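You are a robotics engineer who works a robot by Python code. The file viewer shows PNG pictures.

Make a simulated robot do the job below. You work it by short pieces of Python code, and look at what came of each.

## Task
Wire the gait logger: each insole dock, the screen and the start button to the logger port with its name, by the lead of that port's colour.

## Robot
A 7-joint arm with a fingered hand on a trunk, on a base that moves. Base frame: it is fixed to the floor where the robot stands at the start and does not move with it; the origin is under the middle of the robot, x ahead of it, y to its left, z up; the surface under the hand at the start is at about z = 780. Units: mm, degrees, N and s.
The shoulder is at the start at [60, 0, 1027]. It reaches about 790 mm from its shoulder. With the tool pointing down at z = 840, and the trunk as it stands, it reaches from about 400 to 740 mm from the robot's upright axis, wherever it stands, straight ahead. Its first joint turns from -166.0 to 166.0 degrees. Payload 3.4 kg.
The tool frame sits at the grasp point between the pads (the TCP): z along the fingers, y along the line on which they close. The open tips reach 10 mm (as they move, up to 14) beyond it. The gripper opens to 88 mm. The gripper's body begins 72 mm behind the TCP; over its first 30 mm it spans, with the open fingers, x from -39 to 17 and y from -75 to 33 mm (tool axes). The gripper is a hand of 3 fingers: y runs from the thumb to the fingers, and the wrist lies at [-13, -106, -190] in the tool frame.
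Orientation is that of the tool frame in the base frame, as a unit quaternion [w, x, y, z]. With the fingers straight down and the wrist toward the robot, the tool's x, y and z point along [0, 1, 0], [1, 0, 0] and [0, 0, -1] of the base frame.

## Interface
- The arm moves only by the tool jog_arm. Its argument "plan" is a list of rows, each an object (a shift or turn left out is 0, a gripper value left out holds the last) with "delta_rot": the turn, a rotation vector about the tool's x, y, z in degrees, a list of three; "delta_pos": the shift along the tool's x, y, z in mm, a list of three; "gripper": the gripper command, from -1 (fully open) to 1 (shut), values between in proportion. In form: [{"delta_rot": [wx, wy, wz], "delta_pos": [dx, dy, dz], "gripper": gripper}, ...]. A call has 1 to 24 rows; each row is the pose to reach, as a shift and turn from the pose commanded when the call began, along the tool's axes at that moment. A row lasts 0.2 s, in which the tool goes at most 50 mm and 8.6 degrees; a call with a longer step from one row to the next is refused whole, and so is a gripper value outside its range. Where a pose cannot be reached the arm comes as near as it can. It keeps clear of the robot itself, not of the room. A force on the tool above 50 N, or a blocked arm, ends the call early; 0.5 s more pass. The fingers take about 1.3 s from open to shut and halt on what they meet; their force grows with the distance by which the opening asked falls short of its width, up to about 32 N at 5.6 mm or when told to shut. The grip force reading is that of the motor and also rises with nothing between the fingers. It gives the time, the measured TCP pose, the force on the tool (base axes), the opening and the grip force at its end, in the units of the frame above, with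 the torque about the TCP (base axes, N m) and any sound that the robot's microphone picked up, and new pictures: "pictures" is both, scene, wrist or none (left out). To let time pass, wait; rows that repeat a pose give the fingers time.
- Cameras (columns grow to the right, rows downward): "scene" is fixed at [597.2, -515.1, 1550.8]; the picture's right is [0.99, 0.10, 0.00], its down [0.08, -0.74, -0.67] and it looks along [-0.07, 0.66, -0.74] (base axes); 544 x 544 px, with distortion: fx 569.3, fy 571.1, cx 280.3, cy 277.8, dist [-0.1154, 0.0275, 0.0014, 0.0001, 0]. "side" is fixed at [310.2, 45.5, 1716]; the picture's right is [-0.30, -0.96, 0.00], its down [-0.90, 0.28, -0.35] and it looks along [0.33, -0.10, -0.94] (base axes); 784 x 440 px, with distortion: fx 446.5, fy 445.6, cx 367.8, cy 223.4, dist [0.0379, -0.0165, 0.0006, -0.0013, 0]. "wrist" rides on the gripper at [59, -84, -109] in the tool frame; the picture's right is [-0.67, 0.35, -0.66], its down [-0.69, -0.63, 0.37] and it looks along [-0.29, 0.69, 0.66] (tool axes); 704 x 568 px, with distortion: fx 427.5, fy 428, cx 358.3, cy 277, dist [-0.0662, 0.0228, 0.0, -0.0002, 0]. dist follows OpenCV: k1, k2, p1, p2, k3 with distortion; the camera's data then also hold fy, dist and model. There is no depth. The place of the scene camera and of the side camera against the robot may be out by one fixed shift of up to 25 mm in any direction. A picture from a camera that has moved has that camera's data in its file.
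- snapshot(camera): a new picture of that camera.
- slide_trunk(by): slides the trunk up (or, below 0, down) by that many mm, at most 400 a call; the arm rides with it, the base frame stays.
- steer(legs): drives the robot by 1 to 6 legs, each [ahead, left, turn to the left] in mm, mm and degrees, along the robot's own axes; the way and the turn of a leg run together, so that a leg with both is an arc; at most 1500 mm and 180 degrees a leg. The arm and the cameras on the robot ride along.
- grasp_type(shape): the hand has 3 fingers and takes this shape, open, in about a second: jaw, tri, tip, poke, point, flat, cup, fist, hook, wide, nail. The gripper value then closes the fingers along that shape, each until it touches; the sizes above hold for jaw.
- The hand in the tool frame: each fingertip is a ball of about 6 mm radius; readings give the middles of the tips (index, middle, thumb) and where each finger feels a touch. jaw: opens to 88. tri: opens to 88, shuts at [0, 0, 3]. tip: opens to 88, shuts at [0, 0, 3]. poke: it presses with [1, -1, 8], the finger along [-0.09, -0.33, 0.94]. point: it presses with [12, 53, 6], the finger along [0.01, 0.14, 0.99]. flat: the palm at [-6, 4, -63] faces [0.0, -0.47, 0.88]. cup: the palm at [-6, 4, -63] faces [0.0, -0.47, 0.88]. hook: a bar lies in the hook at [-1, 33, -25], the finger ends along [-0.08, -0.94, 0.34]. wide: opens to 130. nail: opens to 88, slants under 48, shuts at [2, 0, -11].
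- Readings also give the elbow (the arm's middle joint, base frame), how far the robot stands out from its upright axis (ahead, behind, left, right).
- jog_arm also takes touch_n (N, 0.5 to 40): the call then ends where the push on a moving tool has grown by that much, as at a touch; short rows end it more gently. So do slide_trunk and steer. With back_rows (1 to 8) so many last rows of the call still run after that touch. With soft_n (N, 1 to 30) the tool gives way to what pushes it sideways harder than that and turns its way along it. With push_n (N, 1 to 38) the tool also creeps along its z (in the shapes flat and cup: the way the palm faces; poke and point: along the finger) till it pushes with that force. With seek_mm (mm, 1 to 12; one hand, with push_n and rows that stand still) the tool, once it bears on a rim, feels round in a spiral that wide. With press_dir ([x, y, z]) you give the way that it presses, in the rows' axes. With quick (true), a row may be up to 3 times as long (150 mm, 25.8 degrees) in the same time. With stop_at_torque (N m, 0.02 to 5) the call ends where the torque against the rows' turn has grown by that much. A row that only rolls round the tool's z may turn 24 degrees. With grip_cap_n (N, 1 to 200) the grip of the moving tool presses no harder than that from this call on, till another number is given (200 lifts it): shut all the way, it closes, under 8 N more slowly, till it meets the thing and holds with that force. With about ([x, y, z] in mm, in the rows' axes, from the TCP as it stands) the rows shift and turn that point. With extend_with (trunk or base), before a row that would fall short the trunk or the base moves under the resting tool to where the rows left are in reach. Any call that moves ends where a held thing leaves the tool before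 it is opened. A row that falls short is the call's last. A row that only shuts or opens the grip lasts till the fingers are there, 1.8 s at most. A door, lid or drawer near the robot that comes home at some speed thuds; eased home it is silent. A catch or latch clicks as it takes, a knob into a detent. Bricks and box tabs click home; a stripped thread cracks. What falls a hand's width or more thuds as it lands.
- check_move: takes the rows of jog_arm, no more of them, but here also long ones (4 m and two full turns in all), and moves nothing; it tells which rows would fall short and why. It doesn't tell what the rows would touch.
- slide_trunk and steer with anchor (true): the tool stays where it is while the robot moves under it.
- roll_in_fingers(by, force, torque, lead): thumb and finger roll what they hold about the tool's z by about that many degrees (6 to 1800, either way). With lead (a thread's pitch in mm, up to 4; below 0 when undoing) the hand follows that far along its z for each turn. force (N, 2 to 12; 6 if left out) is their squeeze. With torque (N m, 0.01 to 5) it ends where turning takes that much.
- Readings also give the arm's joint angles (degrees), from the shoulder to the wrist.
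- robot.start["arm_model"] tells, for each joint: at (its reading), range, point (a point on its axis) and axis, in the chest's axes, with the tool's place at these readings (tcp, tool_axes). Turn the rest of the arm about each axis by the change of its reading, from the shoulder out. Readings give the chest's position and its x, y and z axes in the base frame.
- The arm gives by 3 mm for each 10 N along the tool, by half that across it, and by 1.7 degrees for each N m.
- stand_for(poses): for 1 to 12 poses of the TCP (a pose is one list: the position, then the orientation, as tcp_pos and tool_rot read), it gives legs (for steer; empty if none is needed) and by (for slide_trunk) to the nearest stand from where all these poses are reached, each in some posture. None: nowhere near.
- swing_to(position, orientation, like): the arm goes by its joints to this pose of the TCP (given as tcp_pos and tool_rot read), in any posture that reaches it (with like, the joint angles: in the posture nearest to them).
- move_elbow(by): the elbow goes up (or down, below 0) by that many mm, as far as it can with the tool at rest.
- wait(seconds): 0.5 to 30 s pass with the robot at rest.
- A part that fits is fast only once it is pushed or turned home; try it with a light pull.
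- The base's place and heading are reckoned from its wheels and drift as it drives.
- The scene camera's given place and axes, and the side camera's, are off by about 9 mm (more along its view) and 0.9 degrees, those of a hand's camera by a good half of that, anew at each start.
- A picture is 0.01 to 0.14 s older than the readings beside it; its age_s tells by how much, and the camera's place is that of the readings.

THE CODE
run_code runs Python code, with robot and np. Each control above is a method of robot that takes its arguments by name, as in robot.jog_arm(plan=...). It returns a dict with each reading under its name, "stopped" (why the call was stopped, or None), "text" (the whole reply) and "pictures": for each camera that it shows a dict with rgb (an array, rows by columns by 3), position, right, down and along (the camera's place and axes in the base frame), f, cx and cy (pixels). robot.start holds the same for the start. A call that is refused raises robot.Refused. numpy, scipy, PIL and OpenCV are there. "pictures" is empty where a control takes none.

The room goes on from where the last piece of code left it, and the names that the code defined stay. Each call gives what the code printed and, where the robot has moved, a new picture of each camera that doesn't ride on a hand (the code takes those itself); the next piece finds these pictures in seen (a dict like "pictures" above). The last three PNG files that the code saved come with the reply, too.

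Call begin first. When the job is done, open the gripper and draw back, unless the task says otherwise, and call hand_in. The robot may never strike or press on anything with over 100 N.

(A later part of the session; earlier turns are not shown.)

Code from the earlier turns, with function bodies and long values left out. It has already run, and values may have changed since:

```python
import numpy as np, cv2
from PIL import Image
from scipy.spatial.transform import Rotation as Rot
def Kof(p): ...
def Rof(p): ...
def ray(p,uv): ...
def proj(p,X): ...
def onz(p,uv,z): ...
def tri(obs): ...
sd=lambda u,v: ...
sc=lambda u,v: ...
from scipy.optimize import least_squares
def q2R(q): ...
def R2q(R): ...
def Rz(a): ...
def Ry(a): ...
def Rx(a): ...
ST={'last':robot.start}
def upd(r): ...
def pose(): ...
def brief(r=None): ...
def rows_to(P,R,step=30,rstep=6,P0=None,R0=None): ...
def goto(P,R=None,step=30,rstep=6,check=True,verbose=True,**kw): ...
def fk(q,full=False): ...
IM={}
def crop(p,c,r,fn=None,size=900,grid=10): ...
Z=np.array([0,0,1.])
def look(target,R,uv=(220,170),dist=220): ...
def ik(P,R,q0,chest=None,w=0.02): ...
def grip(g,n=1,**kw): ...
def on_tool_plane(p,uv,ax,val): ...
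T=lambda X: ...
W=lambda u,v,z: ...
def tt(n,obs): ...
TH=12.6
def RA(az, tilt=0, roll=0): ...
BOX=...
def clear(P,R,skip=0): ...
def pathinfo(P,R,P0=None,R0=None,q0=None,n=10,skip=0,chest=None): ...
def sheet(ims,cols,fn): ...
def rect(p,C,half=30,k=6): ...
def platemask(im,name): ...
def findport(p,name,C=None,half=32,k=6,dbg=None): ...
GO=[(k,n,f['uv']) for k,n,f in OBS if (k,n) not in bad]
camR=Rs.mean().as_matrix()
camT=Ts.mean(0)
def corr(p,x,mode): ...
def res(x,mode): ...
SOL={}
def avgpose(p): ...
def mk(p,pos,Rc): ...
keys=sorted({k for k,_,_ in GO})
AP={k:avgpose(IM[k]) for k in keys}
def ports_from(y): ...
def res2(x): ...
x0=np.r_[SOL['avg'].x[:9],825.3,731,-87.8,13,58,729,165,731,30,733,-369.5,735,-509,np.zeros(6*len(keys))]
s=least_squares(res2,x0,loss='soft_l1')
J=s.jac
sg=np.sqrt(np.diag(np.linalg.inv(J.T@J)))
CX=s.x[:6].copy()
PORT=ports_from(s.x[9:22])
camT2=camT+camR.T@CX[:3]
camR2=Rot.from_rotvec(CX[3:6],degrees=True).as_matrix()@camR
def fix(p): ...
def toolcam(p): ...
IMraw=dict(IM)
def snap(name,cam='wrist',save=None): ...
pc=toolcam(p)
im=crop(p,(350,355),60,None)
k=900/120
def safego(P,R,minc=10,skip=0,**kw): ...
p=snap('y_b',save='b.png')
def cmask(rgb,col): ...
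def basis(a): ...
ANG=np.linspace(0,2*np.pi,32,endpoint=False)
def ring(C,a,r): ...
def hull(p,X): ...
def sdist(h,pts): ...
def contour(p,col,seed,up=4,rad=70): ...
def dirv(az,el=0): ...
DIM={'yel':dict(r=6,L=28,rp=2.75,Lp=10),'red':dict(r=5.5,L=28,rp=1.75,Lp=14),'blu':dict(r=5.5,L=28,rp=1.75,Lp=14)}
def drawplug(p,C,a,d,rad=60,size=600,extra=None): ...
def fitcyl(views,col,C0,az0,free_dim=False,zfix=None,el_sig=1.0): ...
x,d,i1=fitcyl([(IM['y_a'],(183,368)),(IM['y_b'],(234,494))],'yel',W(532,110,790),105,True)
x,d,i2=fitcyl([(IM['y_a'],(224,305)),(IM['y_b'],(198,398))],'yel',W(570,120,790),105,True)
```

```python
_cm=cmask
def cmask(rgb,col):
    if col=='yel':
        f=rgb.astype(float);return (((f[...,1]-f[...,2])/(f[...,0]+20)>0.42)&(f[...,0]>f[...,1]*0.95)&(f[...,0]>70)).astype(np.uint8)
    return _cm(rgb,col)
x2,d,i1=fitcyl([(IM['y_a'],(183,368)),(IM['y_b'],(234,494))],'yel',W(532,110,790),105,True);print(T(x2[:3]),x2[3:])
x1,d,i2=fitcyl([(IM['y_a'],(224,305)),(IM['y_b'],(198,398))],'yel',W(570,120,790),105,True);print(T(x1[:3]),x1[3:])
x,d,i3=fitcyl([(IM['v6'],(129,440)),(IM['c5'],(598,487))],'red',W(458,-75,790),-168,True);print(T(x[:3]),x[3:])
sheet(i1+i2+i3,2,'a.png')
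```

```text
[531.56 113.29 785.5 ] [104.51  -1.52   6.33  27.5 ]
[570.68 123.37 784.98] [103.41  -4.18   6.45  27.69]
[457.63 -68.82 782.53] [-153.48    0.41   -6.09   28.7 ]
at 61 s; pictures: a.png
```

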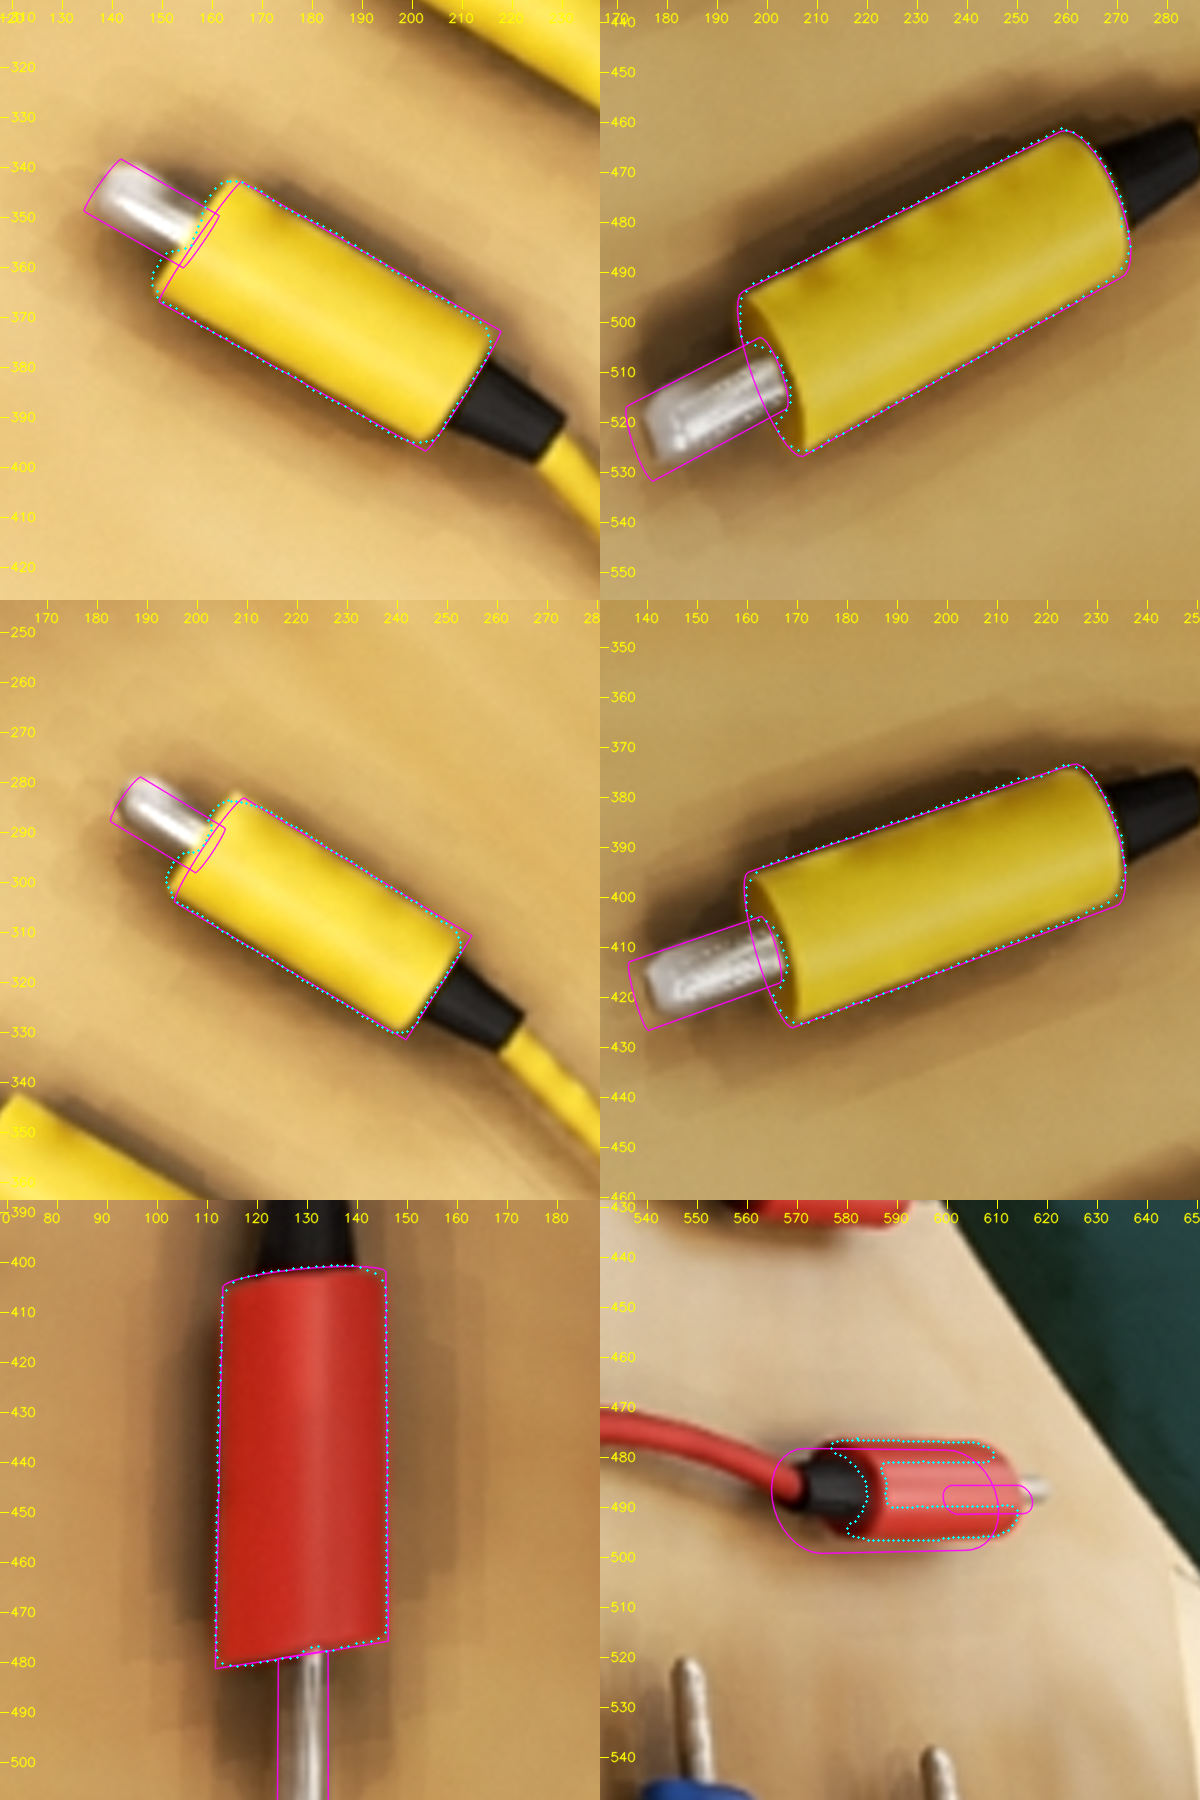

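```python
DIM['yel']=dict(r=6.2,L=27.5,rp=2.75,Lp=9.5);DIM['red']=dict(r=5.7,L=27.5,rp=1.75,Lp=14);DIM['blu']=dict(DIM['red'])
BOX[0]=('table',(395,900),(-1500,215),(700,780))
g_of=lambda w:1-2*w/88
r=upd(robot.move_elbow(by=120));brief();print(r['elbow'])
grip(g_of(28))
C=x2[:3].copy();C[2]=786;az=104.5;a=dirv(az);Rg=RA(az,10)
safego(C-a*3+Z*30,Rg,minc=5)
p=snap('y_c',save='a.png')
x,d,i1=fitcyl([(p,None)],'yel',C,az,zfix=786.2);print(T(x[:3]),x[3:]);sheet(i1,1,'b.png')
print('in tool',p['Rt'].T@(x[:3]-p['tcp']))
```

```text
t 62.6 tcp [528.2, 209.5, 851.5] F [0.1, -0.8, 0.9] T [0.02, 0.0, -0.01] w 10.3 ff 0.1 q [14.2, 21.5, 35.4, 132.5, 86.2, -37.0, -36.7]  
[282.7, 73.1, 1285.9]
grip 0.36 w 28.2 ff 0.0 [[5.1, 19.6, 3.0], [-8.2, 20.1, 2.4], [0.0, -19.9, 1.8]] F [-0.1, 0.0, 0.7] 
t 66.0 tcp [495.4, 223.3, 815.1] F [-0.1, 0.5, 0.0] T [0.01, -0.01, 0.01] w 28.5 ff 0.1 q [42.4, 31.5, 46.7, 137.5, 8.4, -13.5, -26.7]  
   err 1.1 mm 0.2 deg
[527.73 113.18 791.76] [100.09  -7.32]
in tool [ 0.22 -3.06 23.72]
at 66 s; pictures: scene, side, a.png, b.png
```

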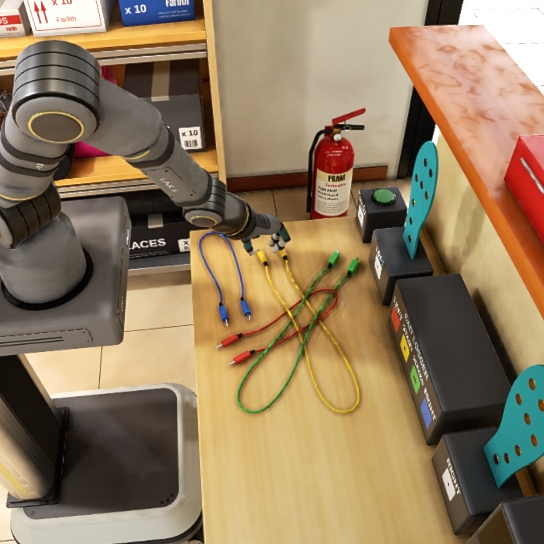

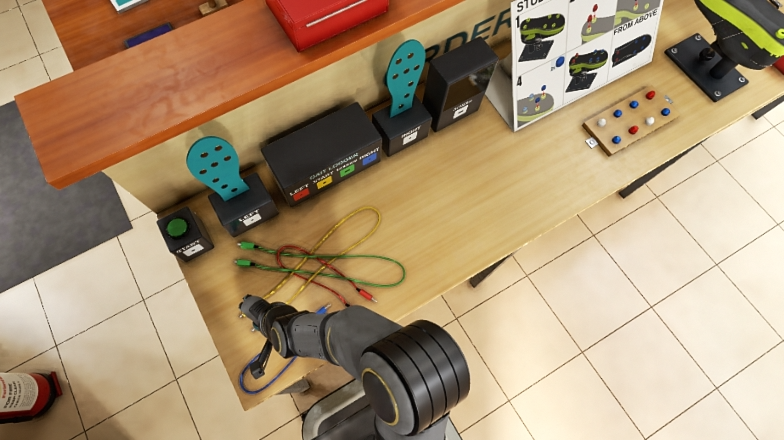

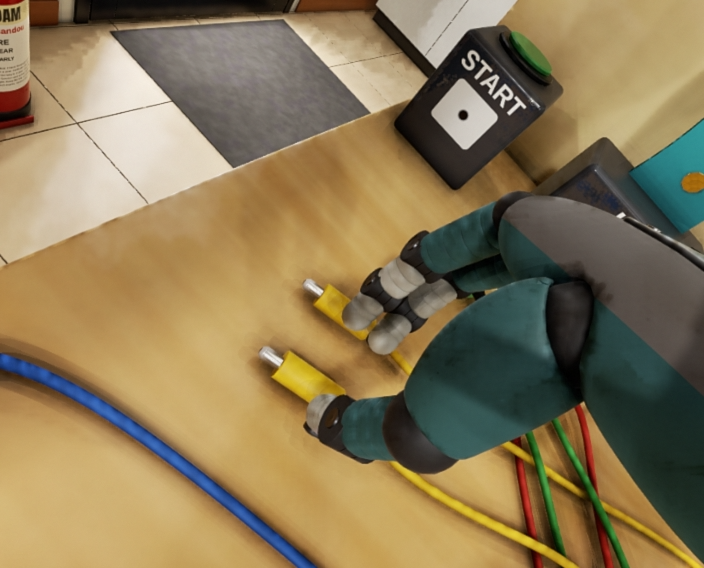

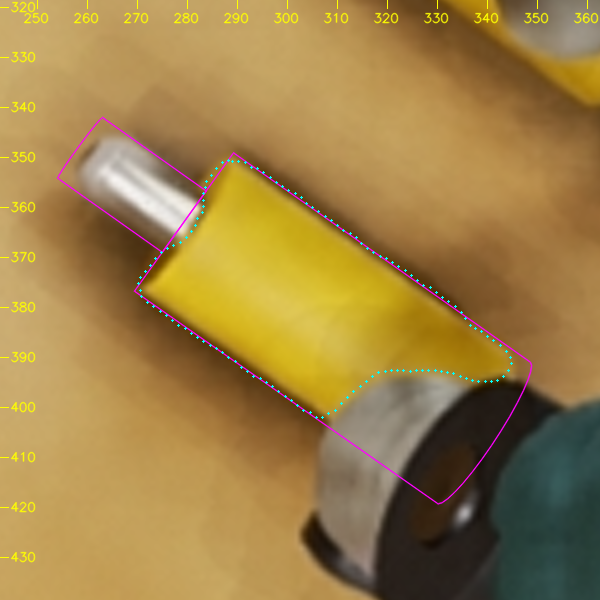

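```python
def numjac(f,h=0.05): return lambda x:np.array([(f(x+e*h)-f(x-e*h))/(2*h) for e in np.eye(len(x))]).T
def fit_table(views,col,C0,az0,z=None,el=0):
    d=DIM[col];z=780+d['r'] if z is None else z
    cons=[contour(p,col,s if s is not None else proj(p,C0)) for p,s in views]
    def f(x):
        C=np.r_[x[:2],z];a=dirv(x[2],el)
        X=np.vstack([ring(C-a*d['L']/2,a,d['r']),ring(C+a*d['L']/2,a,d['r'])])
        return np.concatenate([sdist(hull(p,X),c) for (p,_),c in zip(views,cons)])
    s=least_squares(f,np.r_[C0[:2],az0],numjac(f),loss='soft_l1',f_scale=1.5);s=least_squares(f,s.x,numjac(f),loss='cauchy',f_scale=0.7)
    C=np.r_[s.x[:2],z];return C,s.x[2],[drawplug(p,C,dirv(s.x[2],el),d,extra=c) for (p,_),c in zip(views,cons)]
for k in['y_a','y_b','y_c']:
    C_,az_,_=fit_table([(IM[k],None)],'yel',C,az);print(k,T(C_),az_)
C,az,i1=fit_table([(IM[k],None) for k in['y_a','y_b','y_c']],'yel',C,az);print(T(C),az)
a=dirv(az);Rg=RA(az,10);G=C-a*3
goto(np.r_[G[:2],797],Rg)
r=goto(np.r_[G[:2],786],Rg,step=1.0,touch_n=2.0);print(r['text'])
```

```text
y_a [531.11 113.59 786.2 ] 104.56734447935399
y_b [531.6  113.36 786.2 ] 104.85590905038475
y_c [531.09 112.67 786.2 ] 104.81070973159734
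[531.36 113.39 786.2 ] 104.8266870134455
t 66.7 tcp [494.1, 224.3, 797.6] F [0.1, -0.1, 0.3] T [0.02, 0.02, 0.0] w 28.5 ff 0.0 q [40.2, 36.0, 43.7, 136.5, 7.0, -16.5, -28.3]  
   err 1.3 mm 0.1 deg
t 69.0 tcp [495.3, 222.7, 792.7] F [0.2, 0.1, 1.6] T [-0.06, -0.02, 0.01] w 28.3 ff 0.1 q [39.5, 37.2, 42.8, 136.1, 6.7, -17.4, -28.7] STOP: stopped in row 9: the force on the tool changed by as much as was asked; the commanded pose now lies on the row's line, as far along as the tool got
   err 6.8 mm 0.1 deg
time_s: 69.0
tcp_pos: [495.3, 222.7, 792.7]
tool_rot: [-0.074, 0.517, 0.851, 0.045]
ft_force: [0.2, 0.1, 1.6]
torque: [-0.06, -0.02, 0.01]
gripper_width: 28.3
finger_force: 0.1
shape: jaw
fingertips: [[5.1, 19.6, 3.0], [-8.2, 20.1, 2.4], [0.4, -21.7, 2.0]]
touch: [-, [-12.7, 17.4, 9.7], -]
joint angles: [39.5, 37.2, 42.8, 136.1, 6.7, -17.4, -28.7]
elbow: [331.4, -3.7, 1243.2]
joints allow a turn about the tool's z of: [350.0, -210.0]
trunk travel left (down, up): [-524.0, 66.0]
robot x, y, heading: [103.7, 44.0, 12.3]
stands out: [475.0, 272.0, 270.0, 280.0]
chest position: [102.9, 44.5, 1051.0]
chest axes: [[0.9758, 0.2186, 0.0004], [-0.2186, 0.9758, -0.0003], [-0.0004, 0.0002, 1.0]]
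stopped in row 9: the force on the tool changed by as much as was asked; the commanded pose now lies on the row's line, as far along as the tool got
at 69 s; pictures: scene, side
```

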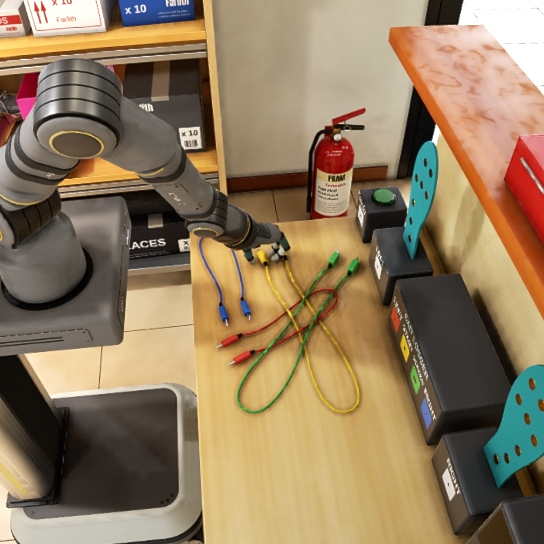

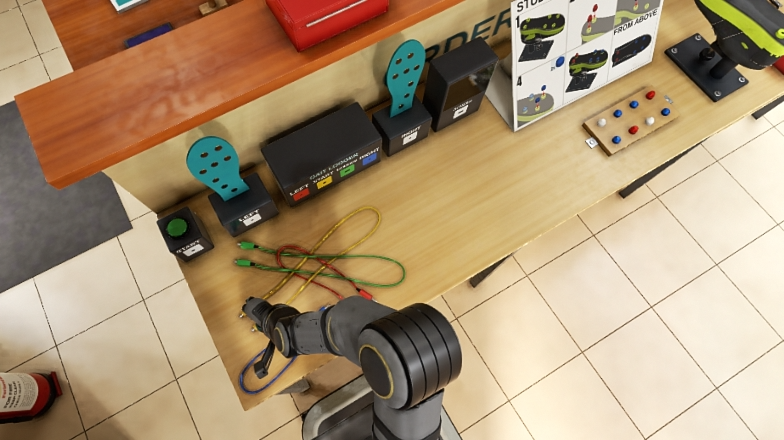

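```python
def touchinfo(r):
    for l in r['text'].split('\n'):
        if l.startswith(('touch','sound','heard')) or 'sound' in l or 'click' in l or 'microphone' in l: print('   ',l)
r=grip(1,grip_cap_n=20);touchinfo(r)
p=snap('y_d');i0=crop(p,(330,345),75,None,size=700)
P,R=pose();r=goto(P+Z*25,R,step=8);touchinfo(r);print(r['fingertips'])
p=snap('y_e');i1=crop(p,(330,345),75,None,size=700)
sheet([i0,i1],2,'a.png')
```

```text
grip 1 w 6.3 ff 19.6 [[4.3, 7.3, 2.9], [-10.3, 7.9, 2.0], [-0.2, -10.2, 2.5]] F [-1.0, -1.0, 2.5] 
    touch: [[5.2, 4.8, 4.7], [-10.0, 3.5, 3.1], [0.4, -7.0, 2.8]]
t 71.9 tcp [494.8, 225.3, 802.5] F [0.6, -0.4, 0.2] T [0.02, 0.01, -0.01] w 0.0 ff 12.3 q [40.6, 34.4, 44.5, 136.7, 7.2, -15.3, -27.5] STOP: stopped in row 4: the held thing left the tool; the commanded pose is now the measured one
   err 15.4 mm 0.2 deg
[[4.2, 3.6, 4.0], [-8.6, 3.2, 3.5], [-0.9, -4.2, 3.4]]
at 72 s; pictures: scene, side, a.png
```

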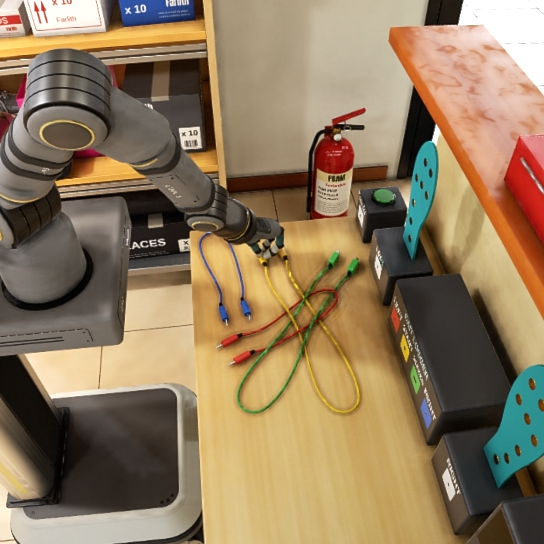

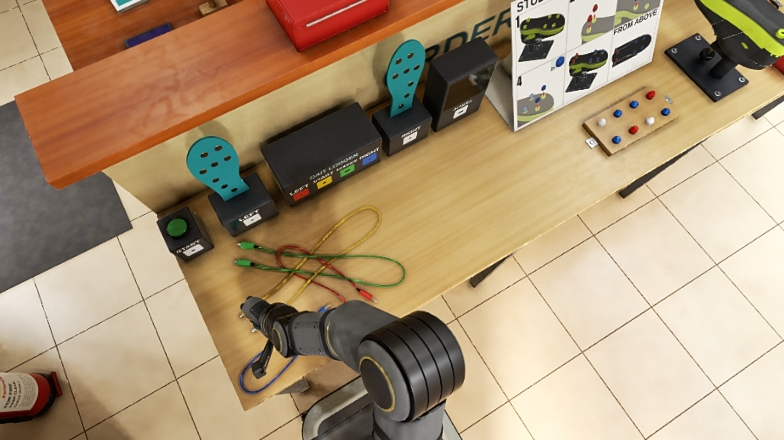

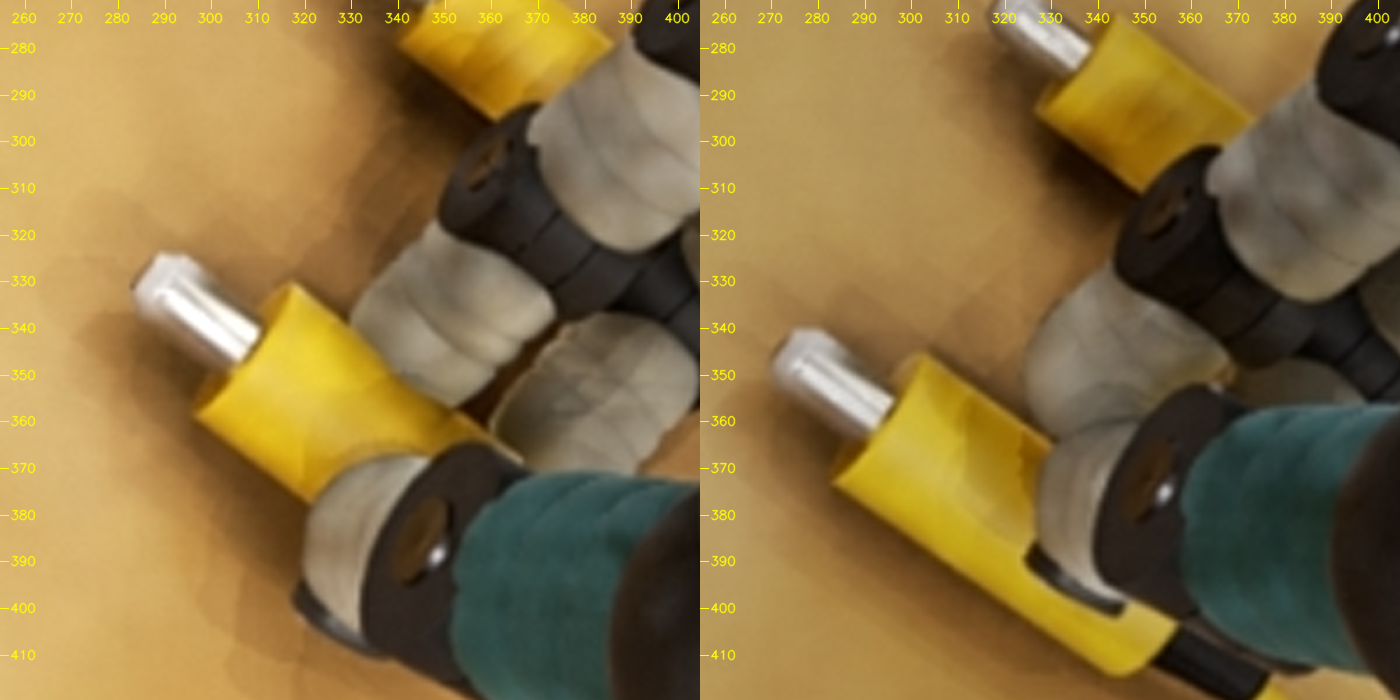

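```python
P,R=pose();goto(P+Z*45,R)
r=upd(robot.grasp_type(shape='nail'));print(r['text'])
ims=[]
for w in [48,36,28,22,16,10,4]:
    grip(g_of(w));p=snap('n%d'%w);ims.append(crop(p,(360,340),130,None,size=480,grid=50))
sheet(ims[:3]+ims[4:],3,'a.png')
```

```text
t 72.9 tcp [494.7, 224.1, 848.3] F [0.3, 0.6, 0.1] T [-0.02, -0.03, 0.02] w 0.0 ff 19.6 q [49.0, 24.2, 54.2, 138.2, 7.7, -6.9, -22.6]  
   err 1.4 mm 0.2 deg
time_s: 73.8
tcp_pos: [494.8, 224.3, 848.2]
tool_rot: [-0.074, 0.517, 0.852, 0.043]
ft_force: [0.6, -0.3, -0.3]
torque: [0.03, -0.02, 0.04]
gripper_width: 79.0
finger_force: 0.1
shape: nail
fingertips: [[1.3, 43.9, 3.6], [-6.5, -4.2, -38.4], [-0.4, -42.8, 3.1]]
joint angles: [49.0, 24.3, 54.2, 138.2, 7.6, -7.0, -22.7]
elbow: [278.6, 4.3, 1279.2]
trunk travel left (down, up): [-524.0, 66.0]
robot x, y, heading: [103.7, 44.0, 12.3]
stands out: [471.0, 272.0, 270.0, 280.0]
chest position: [102.9, 44.7, 1051.0]
chest axes: [[0.9758, 0.2186, 0.0004], [-0.2186, 0.9758, -0.0005], [-0.0005, 0.0004, 1.0]]
grip -0.09 w 48.2 ff 0.0 [[0.2, 30.4, -10.5], [-7.6, -2.6, -38.5], [0.8, -31.1, -10.5]] F [0.0, 1.1, 1.0] 
grip 0.18 w 36.8 ff 0.0 [[1.2, 24.0, -10.8], [-7.6, -2.6, -38.5], [1.3, -24.7, -12.4]] F [0.2, 0.0, -0.1] 
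grip 0.36 w 27.1 ff 0.0 [[0.6, 19.7, -10.3], [-7.6, -2.6, -38.5], [0.5, -20.2, -11.5]] F [-0.4, -0.2, -0.2] 
grip 0.5 w 21.5 ff 0.1 [[1.6, 16.3, -11.1], [-7.6, -2.7, -39.9], [1.3, -17.1, -10.9]] F [0.7, -0.4, -1.0] 
grip 0.64 w 14.9 ff 0.1 [[2.6, 12.3, -11.0], [-7.6, -2.7, -39.9], [2.0, -11.5, -11.7]] F [0.8, 0.6, 0.8] 
grip 0.77 w 8.3 ff 0.0 [[3.4, 8.5, -11.4], [-7.6, -2.7, -39.9], [2.5, -9.6, -12.6]] F [-0.3, -0.2, -0.6] 
grip 0.91 w 4.3 ff 0.1 [[2.6, 8.4, -10.4], [-7.6, -2.7, -39.9], [1.9, -8.6, -11.2]] F [-0.3, -0.1, 1.1]
at 82 s; pictures: scene, side, a.png
```

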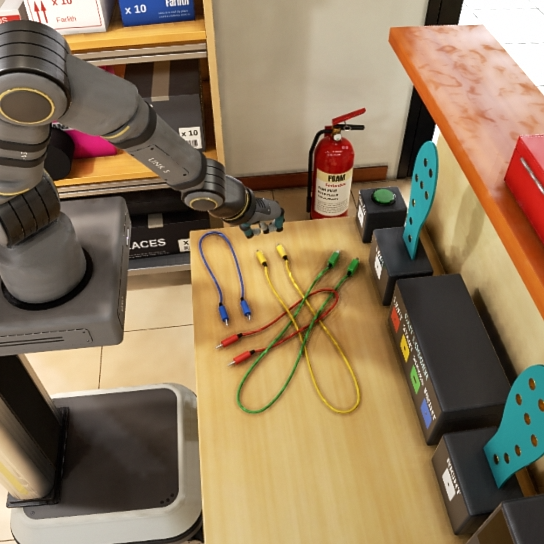

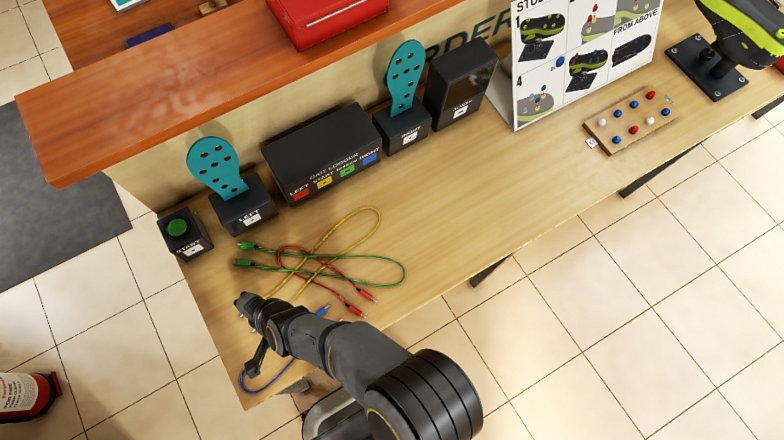

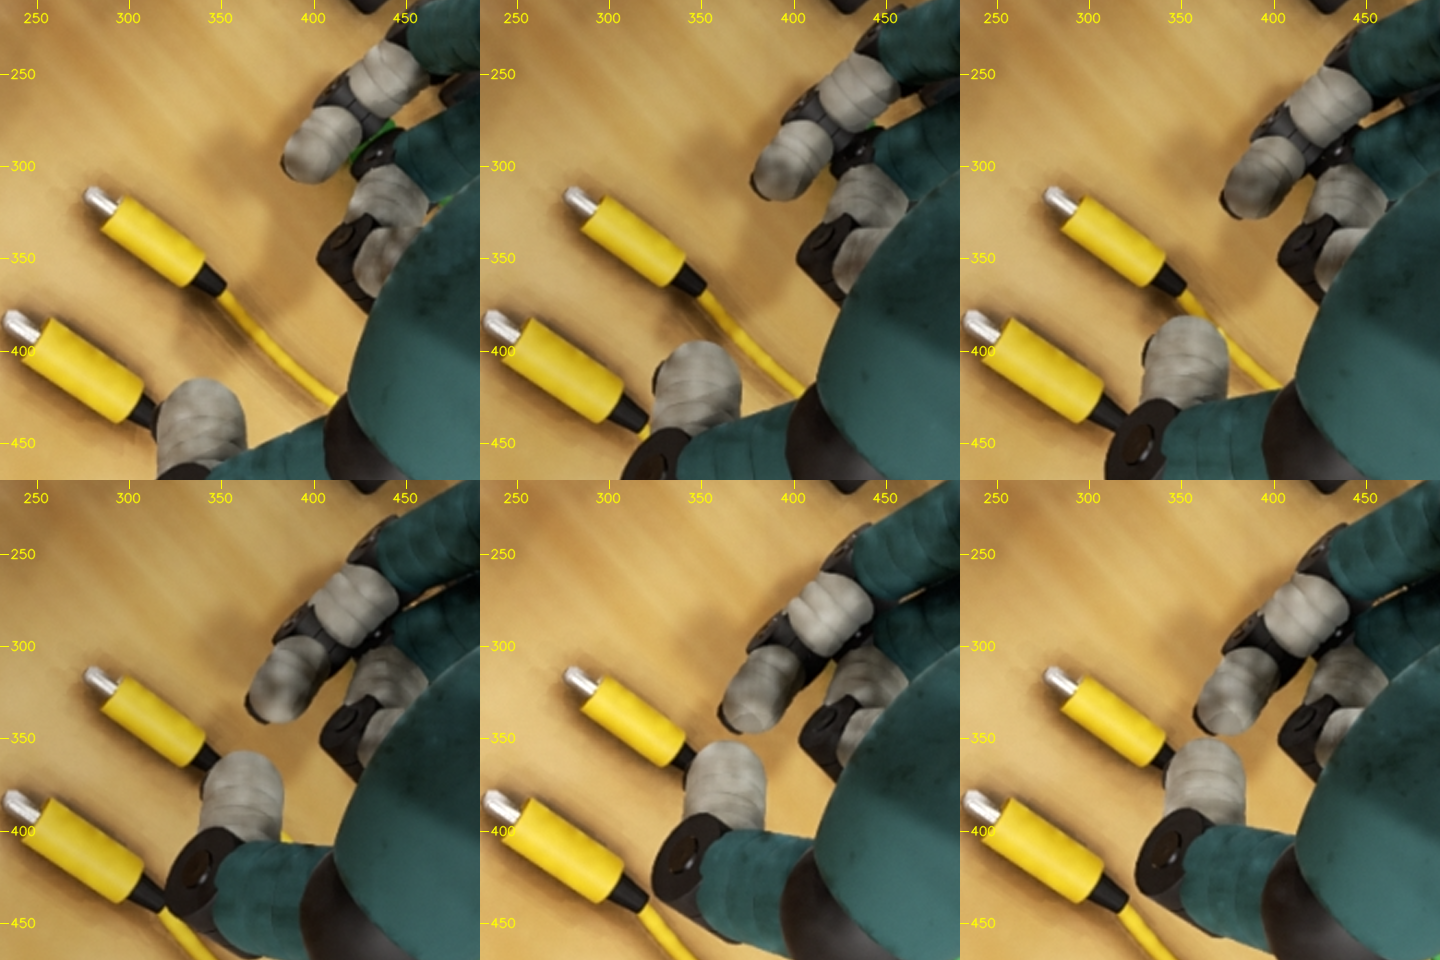

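```python
r=upd(robot.grasp_type(shape='jaw'))
grip(g_of(28),grip_cap_n=200)
p=snap('y_f')
C,az,i1=fit_table([(IM['n4'],(272,408)),(p,(272,408))],'yel',C,az);print(T(C),az)
def descend_grasp(C,az,tilt,back,cap=10,press=3.0,zstart=797):
    a=dirv(az);Rg=RA(az,tilt);G=C-a*back
    goto(np.r_[G[:2],zstart+18],Rg,verbose=False)
    goto(np.r_[G[:2],zstart],Rg,verbose=False)
    r=goto(np.r_[G[:2],785],Rg,step=0.8,touch_n=press,verbose=False);touchinfo(r)
    r=grip(1,grip_cap_n=cap);touchinfo(r);brief()
    return r
descend_grasp(C,az,3,4,cap=10,press=3.5)
p=snap('y_d');i0=crop(p,(330,345),75,None,size=700)
P,R=pose();r=goto(P+Z*25,R,step=5);touchinfo(r);print(r['fingertips'])
p=snap('y_e');i1=crop(p,(330,345),75,None,size=700)
r=upd(robot.wait(seconds=5));brief();touchinfo(r)
p=snap('y_g');i2=crop(p,(330,345),75,None,size=700)
sheet([i0,i1,i2],2,'a.png')
```

```text
grip 0.36 w 27.8 ff 0.1 [[4.9, 18.7, 3.0], [-8.7, 20.3, 3.7], [0.8, -20.7, 1.9]] F [-0.5, 0.7, 1.2] 
[528.09 112.78 786.2 ] 104.76243741028178
t 89.9 tcp [494.4, 221.8, 790.6] F [-0.4, 0.6, 2.3] T [-0.01, -0.05, 0.02] w 28.4 ff 0.0 q [25.7, 31.7, 33.7, 137.5, 14.5, -21.2, -30.3] STOP: stopped in row 14: the force on the tool changed by as much as was asked; the commanded pose now lies on the row's line, as far along as the tool got
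   err 5.9 mm 0.2 deg
    touch: [-, [-13.1, 18.1, 10.0], -]
grip 1 w 9.5 ff 10.6 [[5.2, 9.6, 3.3], [-8.7, 9.5, 2.8], [0.5, -10.9, 2.1]] F [0.3, -0.6, 0.1] 
    touch: [[5.1, 4.9, 4.3], [-9.1, 5.3, 2.3], [0.5, -6.8, 4.8]]
t 91.3 tcp [494.1, 221.4, 790.5] F [0.3, -0.6, 0.1] T [0.01, 0.0, 0.0] w 9.5 ff 10.6 q [25.7, 31.7, 33.7, 137.4, 14.5, -21.0, -30.3]  
t 93.0 tcp [493.0, 223.4, 815.2] F [-0.3, 0.0, -0.9] T [0.0, 0.04, 0.0] w 8.4 ff 9.6 q [26.9, 25.3, 35.7, 138.6, 15.6, -16.3, -28.5]  
   err 2.3 mm 0.0 deg
    touch: [[5.5, 5.5, 4.3], [-10.2, 6.5, 3.1], [0.3, -5.3, 3.2]]
[[5.2, 9.6, 3.3], [-8.7, 9.5, 2.8], [0.9, -9.4, 2.3]]
t 98.0 tcp [493.0, 223.3, 815.2] F [0.3, -0.3, -1.8] T [-0.01, -0.02, 0.0] w 8.3 ff 10.5 q [26.9, 25.3, 35.7, 138.6, 15.6, -16.3, -28.6]  
    touch: [[4.9, 5.5, 4.1], [-8.9, 4.8, 2.9], [1.4, -6.2, 3.2]]
at 98 s; pictures: scene, side, a.png
```

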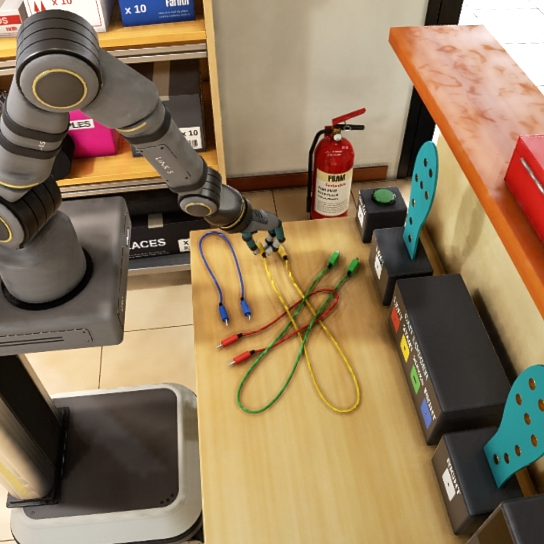

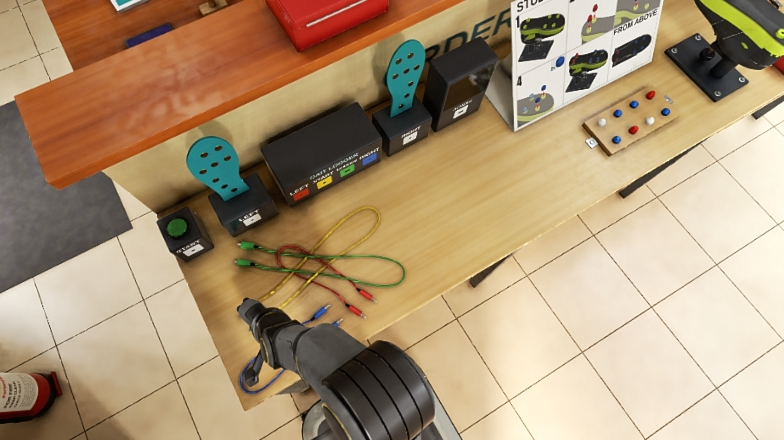

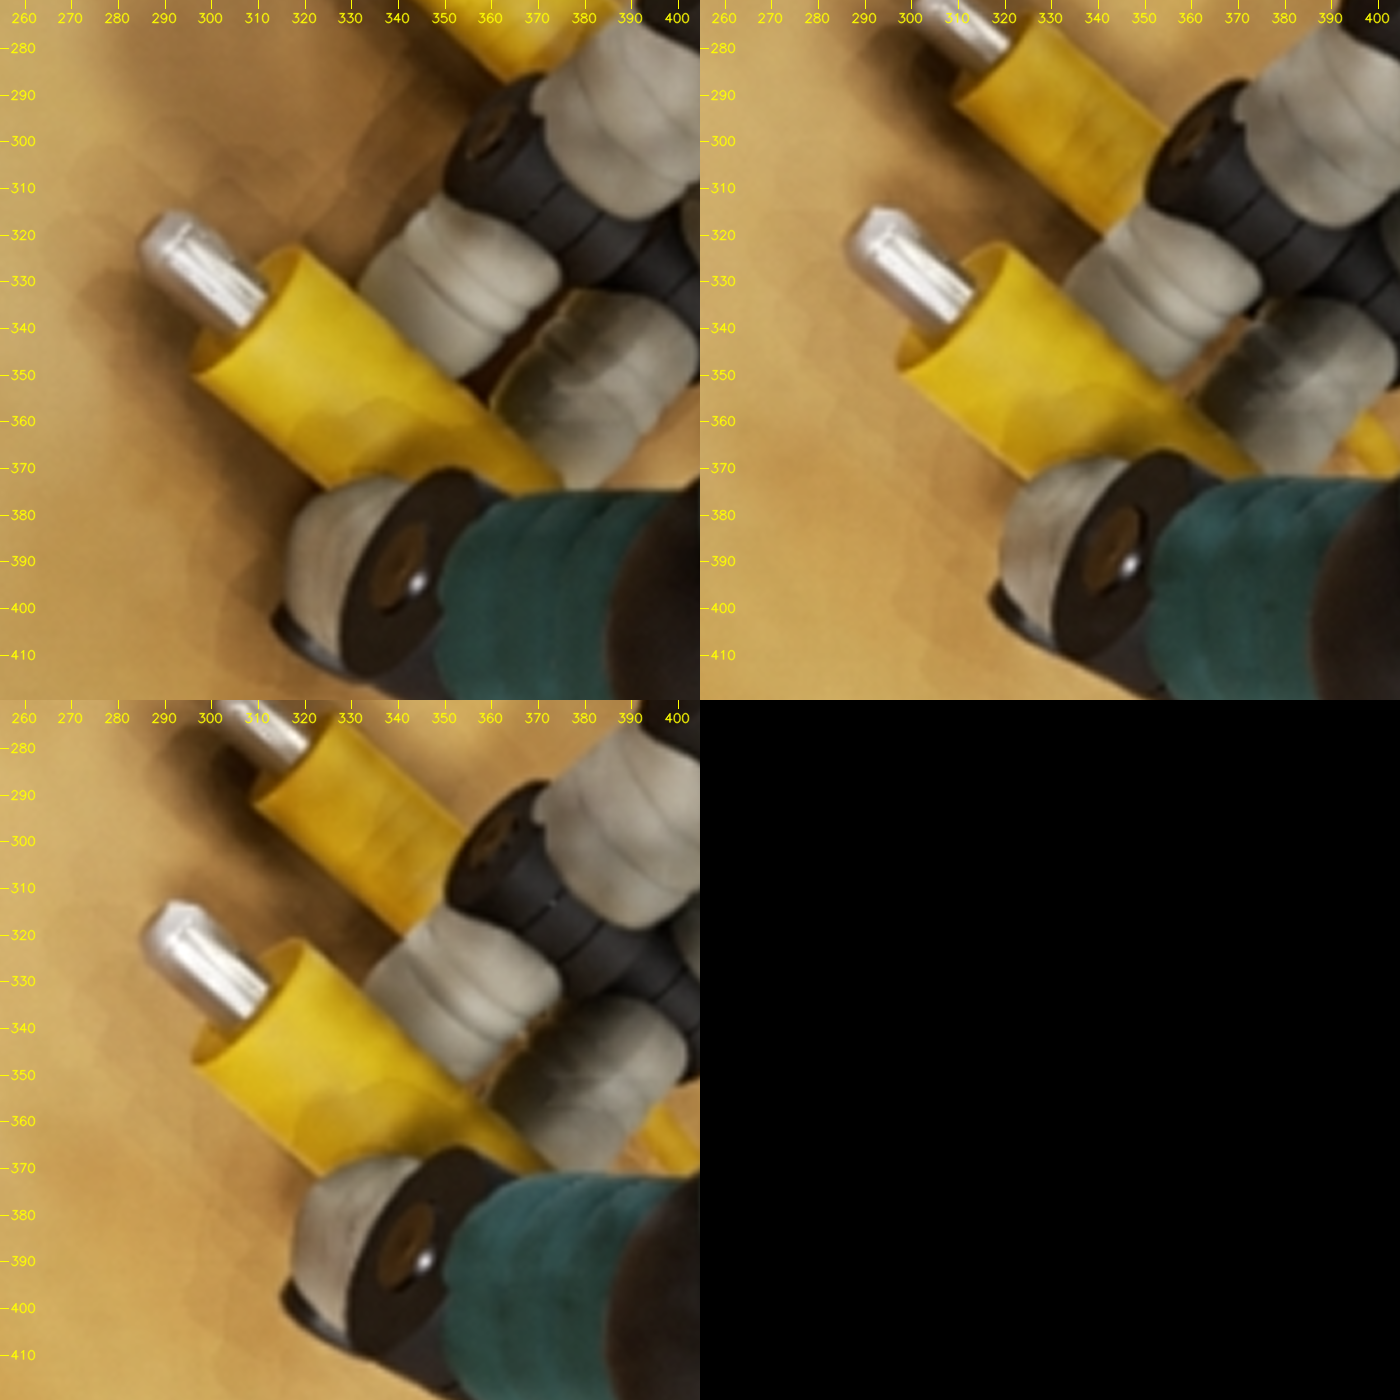

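```python
def adir(yaw,pit): return np.array([np.cos(np.radians(yaw))*np.cos(np.radians(pit)),np.sin(np.radians(yaw))*np.cos(np.radians(pit)),np.sin(np.radians(pit))])
def tipmid(n=1):
    f=np.array(ST['last']['fingertips']);return (f[2,1]+0.64*f[0,1]+0.36*f[1,1])/2
def fit_hand(p,col,x0,sig,verbose=True):
    # x: centre (tool), yaw, pitch
    d=DIM[col];pc=toolcam(p);x0=np.array(x0,float);sig=np.array(sig,float)
    con=contour(pc,col,proj(pc,x0[:3]+[7,0,0]))
    def hl(x):
        a=adir(x[3],x[4]);C=x[:3];return hull(pc,np.vstack([ring(C-a*d['L']/2,a,d['r']),ring(C+a*d['L']/2,a,d['r'])]))
    x=x0.copy()
    for thr in [6,3,1.5,1.0]:
        sel=con[np.abs(sdist(hl(x),con))<thr]
        f=lambda x:np.r_[sdist(hl(x),sel)/0.8,(x-x0)/sig]
        x=least_squares(f,x,numjac(f),loss='soft_l1').x
    a=adir(x[3],x[4]);tip=x[:3]+a*(d['L']/2+d['Lp'])
    if verbose: print('centre',x[:3],'yaw,pitch',x[3:],'tip',tip,'n',len(sel),'rms %.2f'%sdist(hl(x),sel).std())
    return x,drawplug(pc,x[:3],a,d,extra=sel)
ims=[]
for k in['y_d','y_e','y_g']:
    x,im=fit_hand(IM[k],'yel',[4,0,4.3,0,3],[3,0.4,1.5,1.5,3]);ims.append(im)
    p=IM[k];print('   world',T(p['tcp']+p['Rt']@x[:3]))
sheet(ims,3,'a.png')
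```

```text
centre [ 3.6  -0.66  5.06] yaw,pitch [-0.3   0.56] tip [26.84 -0.78  5.29] n 71 rms 0.45
   world [528.41 112.39 785.76]
centre [3.09 0.42 5.78] yaw,pitch [0.74 1.3 ] tip [26.33  0.72  6.31] n 83 rms 0.44
   world [529.36 113.12 809.49]
centre [3.16 0.83 6.62] yaw,pitch [1.36 1.35] tip [26.4   1.38  7.17] n 82 rms 0.43
   world [529.77 113.21 808.62]
at 98 s; pictures: a.png
```

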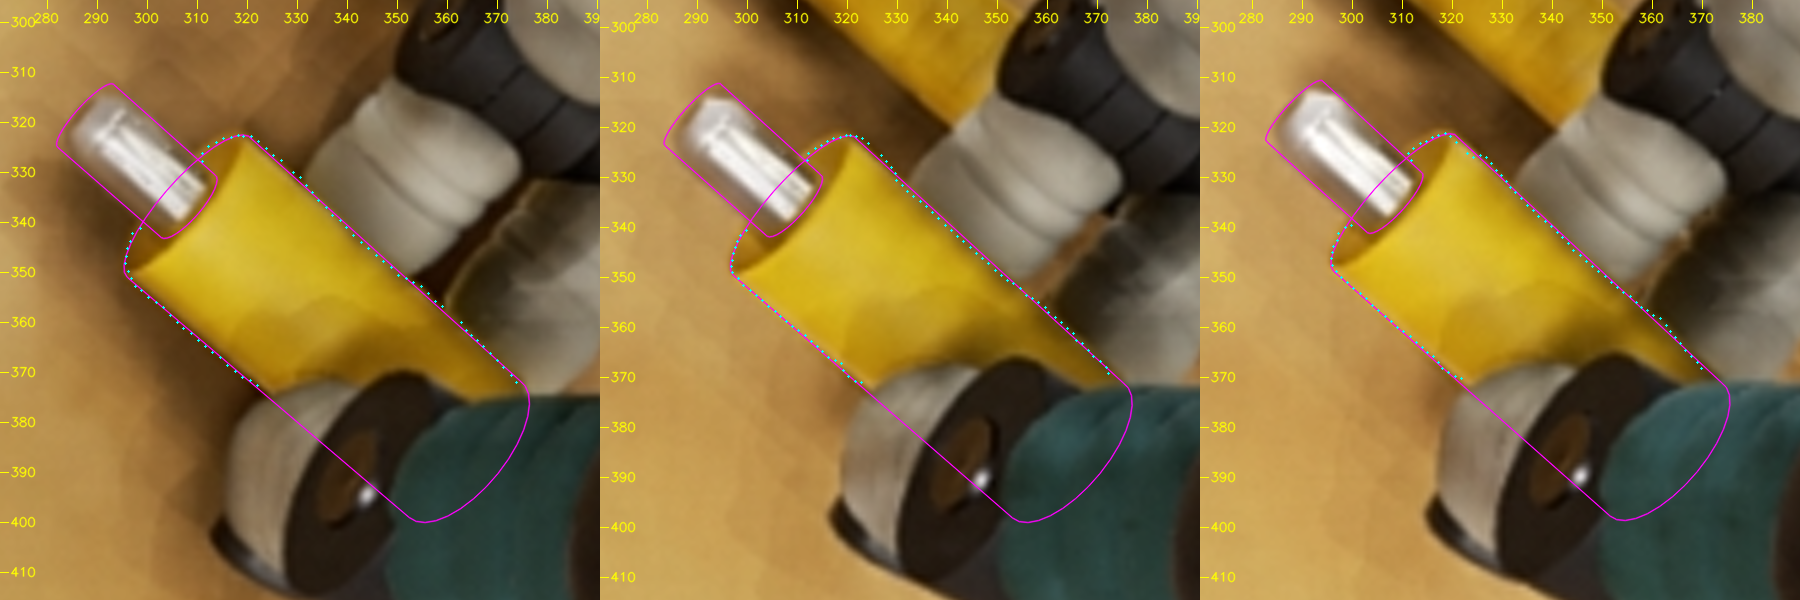

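```python
def fit_hand(p,col,x0,sig,verbose=True):
    d=DIM[col];pc=toolcam(p);x0=np.r_[x0,0.];sig=np.r_[sig,0.6]
    con=contour(pc,col,proj(pc,x0[:3]+[7,0,0]))
    def hl(x):
        a=adir(x[3],x[4]);C=x[:3];return hull(pc,np.vstack([ring(C-a*d['L']/2,a,d['r']),ring(C+a*d['L']/2,a,d['r'])]))
    x=x0.copy()
    for thr in [6,3,1.5,1.2]:
        sel=con[np.abs(sdist(hl(x),con)+x[5])<thr]
        f=lambda x:np.r_[(sdist(hl(x),sel)+x[5])/1.5,(x-x0)/sig]
        x=least_squares(f,x,numjac(f)).x
    a=adir(x[3],x[4]);tip=x[:3]+a*(d['L']/2+d['Lp'])
    if verbose: print('centre',x[:3],'yaw,pitch,dil',x[3:],'tip',tip,'n',len(sel),'rms %.2f'%sdist(hl(x),sel).std())
    return x[:5],drawplug(pc,x[:3],a,d,extra=sel)
safego(W(545,60,880),RA(85,3),step=20)
safego(W(590,-40,890),RA(45,3),step=20)
snap('t1',save='a.png')
safego(W(630,-140,850),RA(20,3),step=20)
p=snap('t2',save='b.png')
xh,im=fit_hand(p,'yel',[3.3,0,5,0,2],[3,0.35,1.5,1.2,3]);touchinfo(ST['last'])
for n in ['red','yel','grn','blu']:
    f=findport(p,n)
    if f: print(n,T(f['X'])-T(PORT[n]))
```

```text
t 99.5 tcp [519.9, 175.7, 880.0] F [0.0, 0.4, 0.6] T [-0.01, -0.01, -0.01] w 8.5 ff 9.8 q [4.4, 6.8, 9.2, 138.9, 53.7, -4.6, -44.8]  
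   err 2.1 mm 0.5 deg
t 101.3 tcp [584.1, 89.7, 888.4] F [0.0, -0.9, -1.1] T [0.01, -0.02, 0.01] w 9.1 ff 10.0 q [-0.5, 15.2, -0.9, 124.4, 113.9, -25.4, -76.5]  
   err 1.7 mm 0.3 deg
t 103.1 tcp [645.7, 0.4, 849.6] F [0.8, -0.1, -0.3] T [0.02, 0.02, -0.04] w 9.1 ff 10.2 q [4.2, 34.3, -6.7, 104.2, 123.9, -32.5, -71.7]  
   err 0.7 mm 0.2 deg
centre [3.42 0.05 5.19] yaw,pitch,dil [-0.26  4.14 -0.86] tip [26.61 -0.06  6.87] n 75 rms 0.51
    touch: [[5.5, 4.9, 4.0], [-9.4, 4.6, 2.4], [-0.3, -6.3, 3.1]]
red [-0.    0.33  0.96]
yel [-0.    0.69  1.16]
grn [0.   1.11 1.38]
blu [0.   1.37 1.5 ]
at 103 s; pictures: scene, side, a.png, b.png
```

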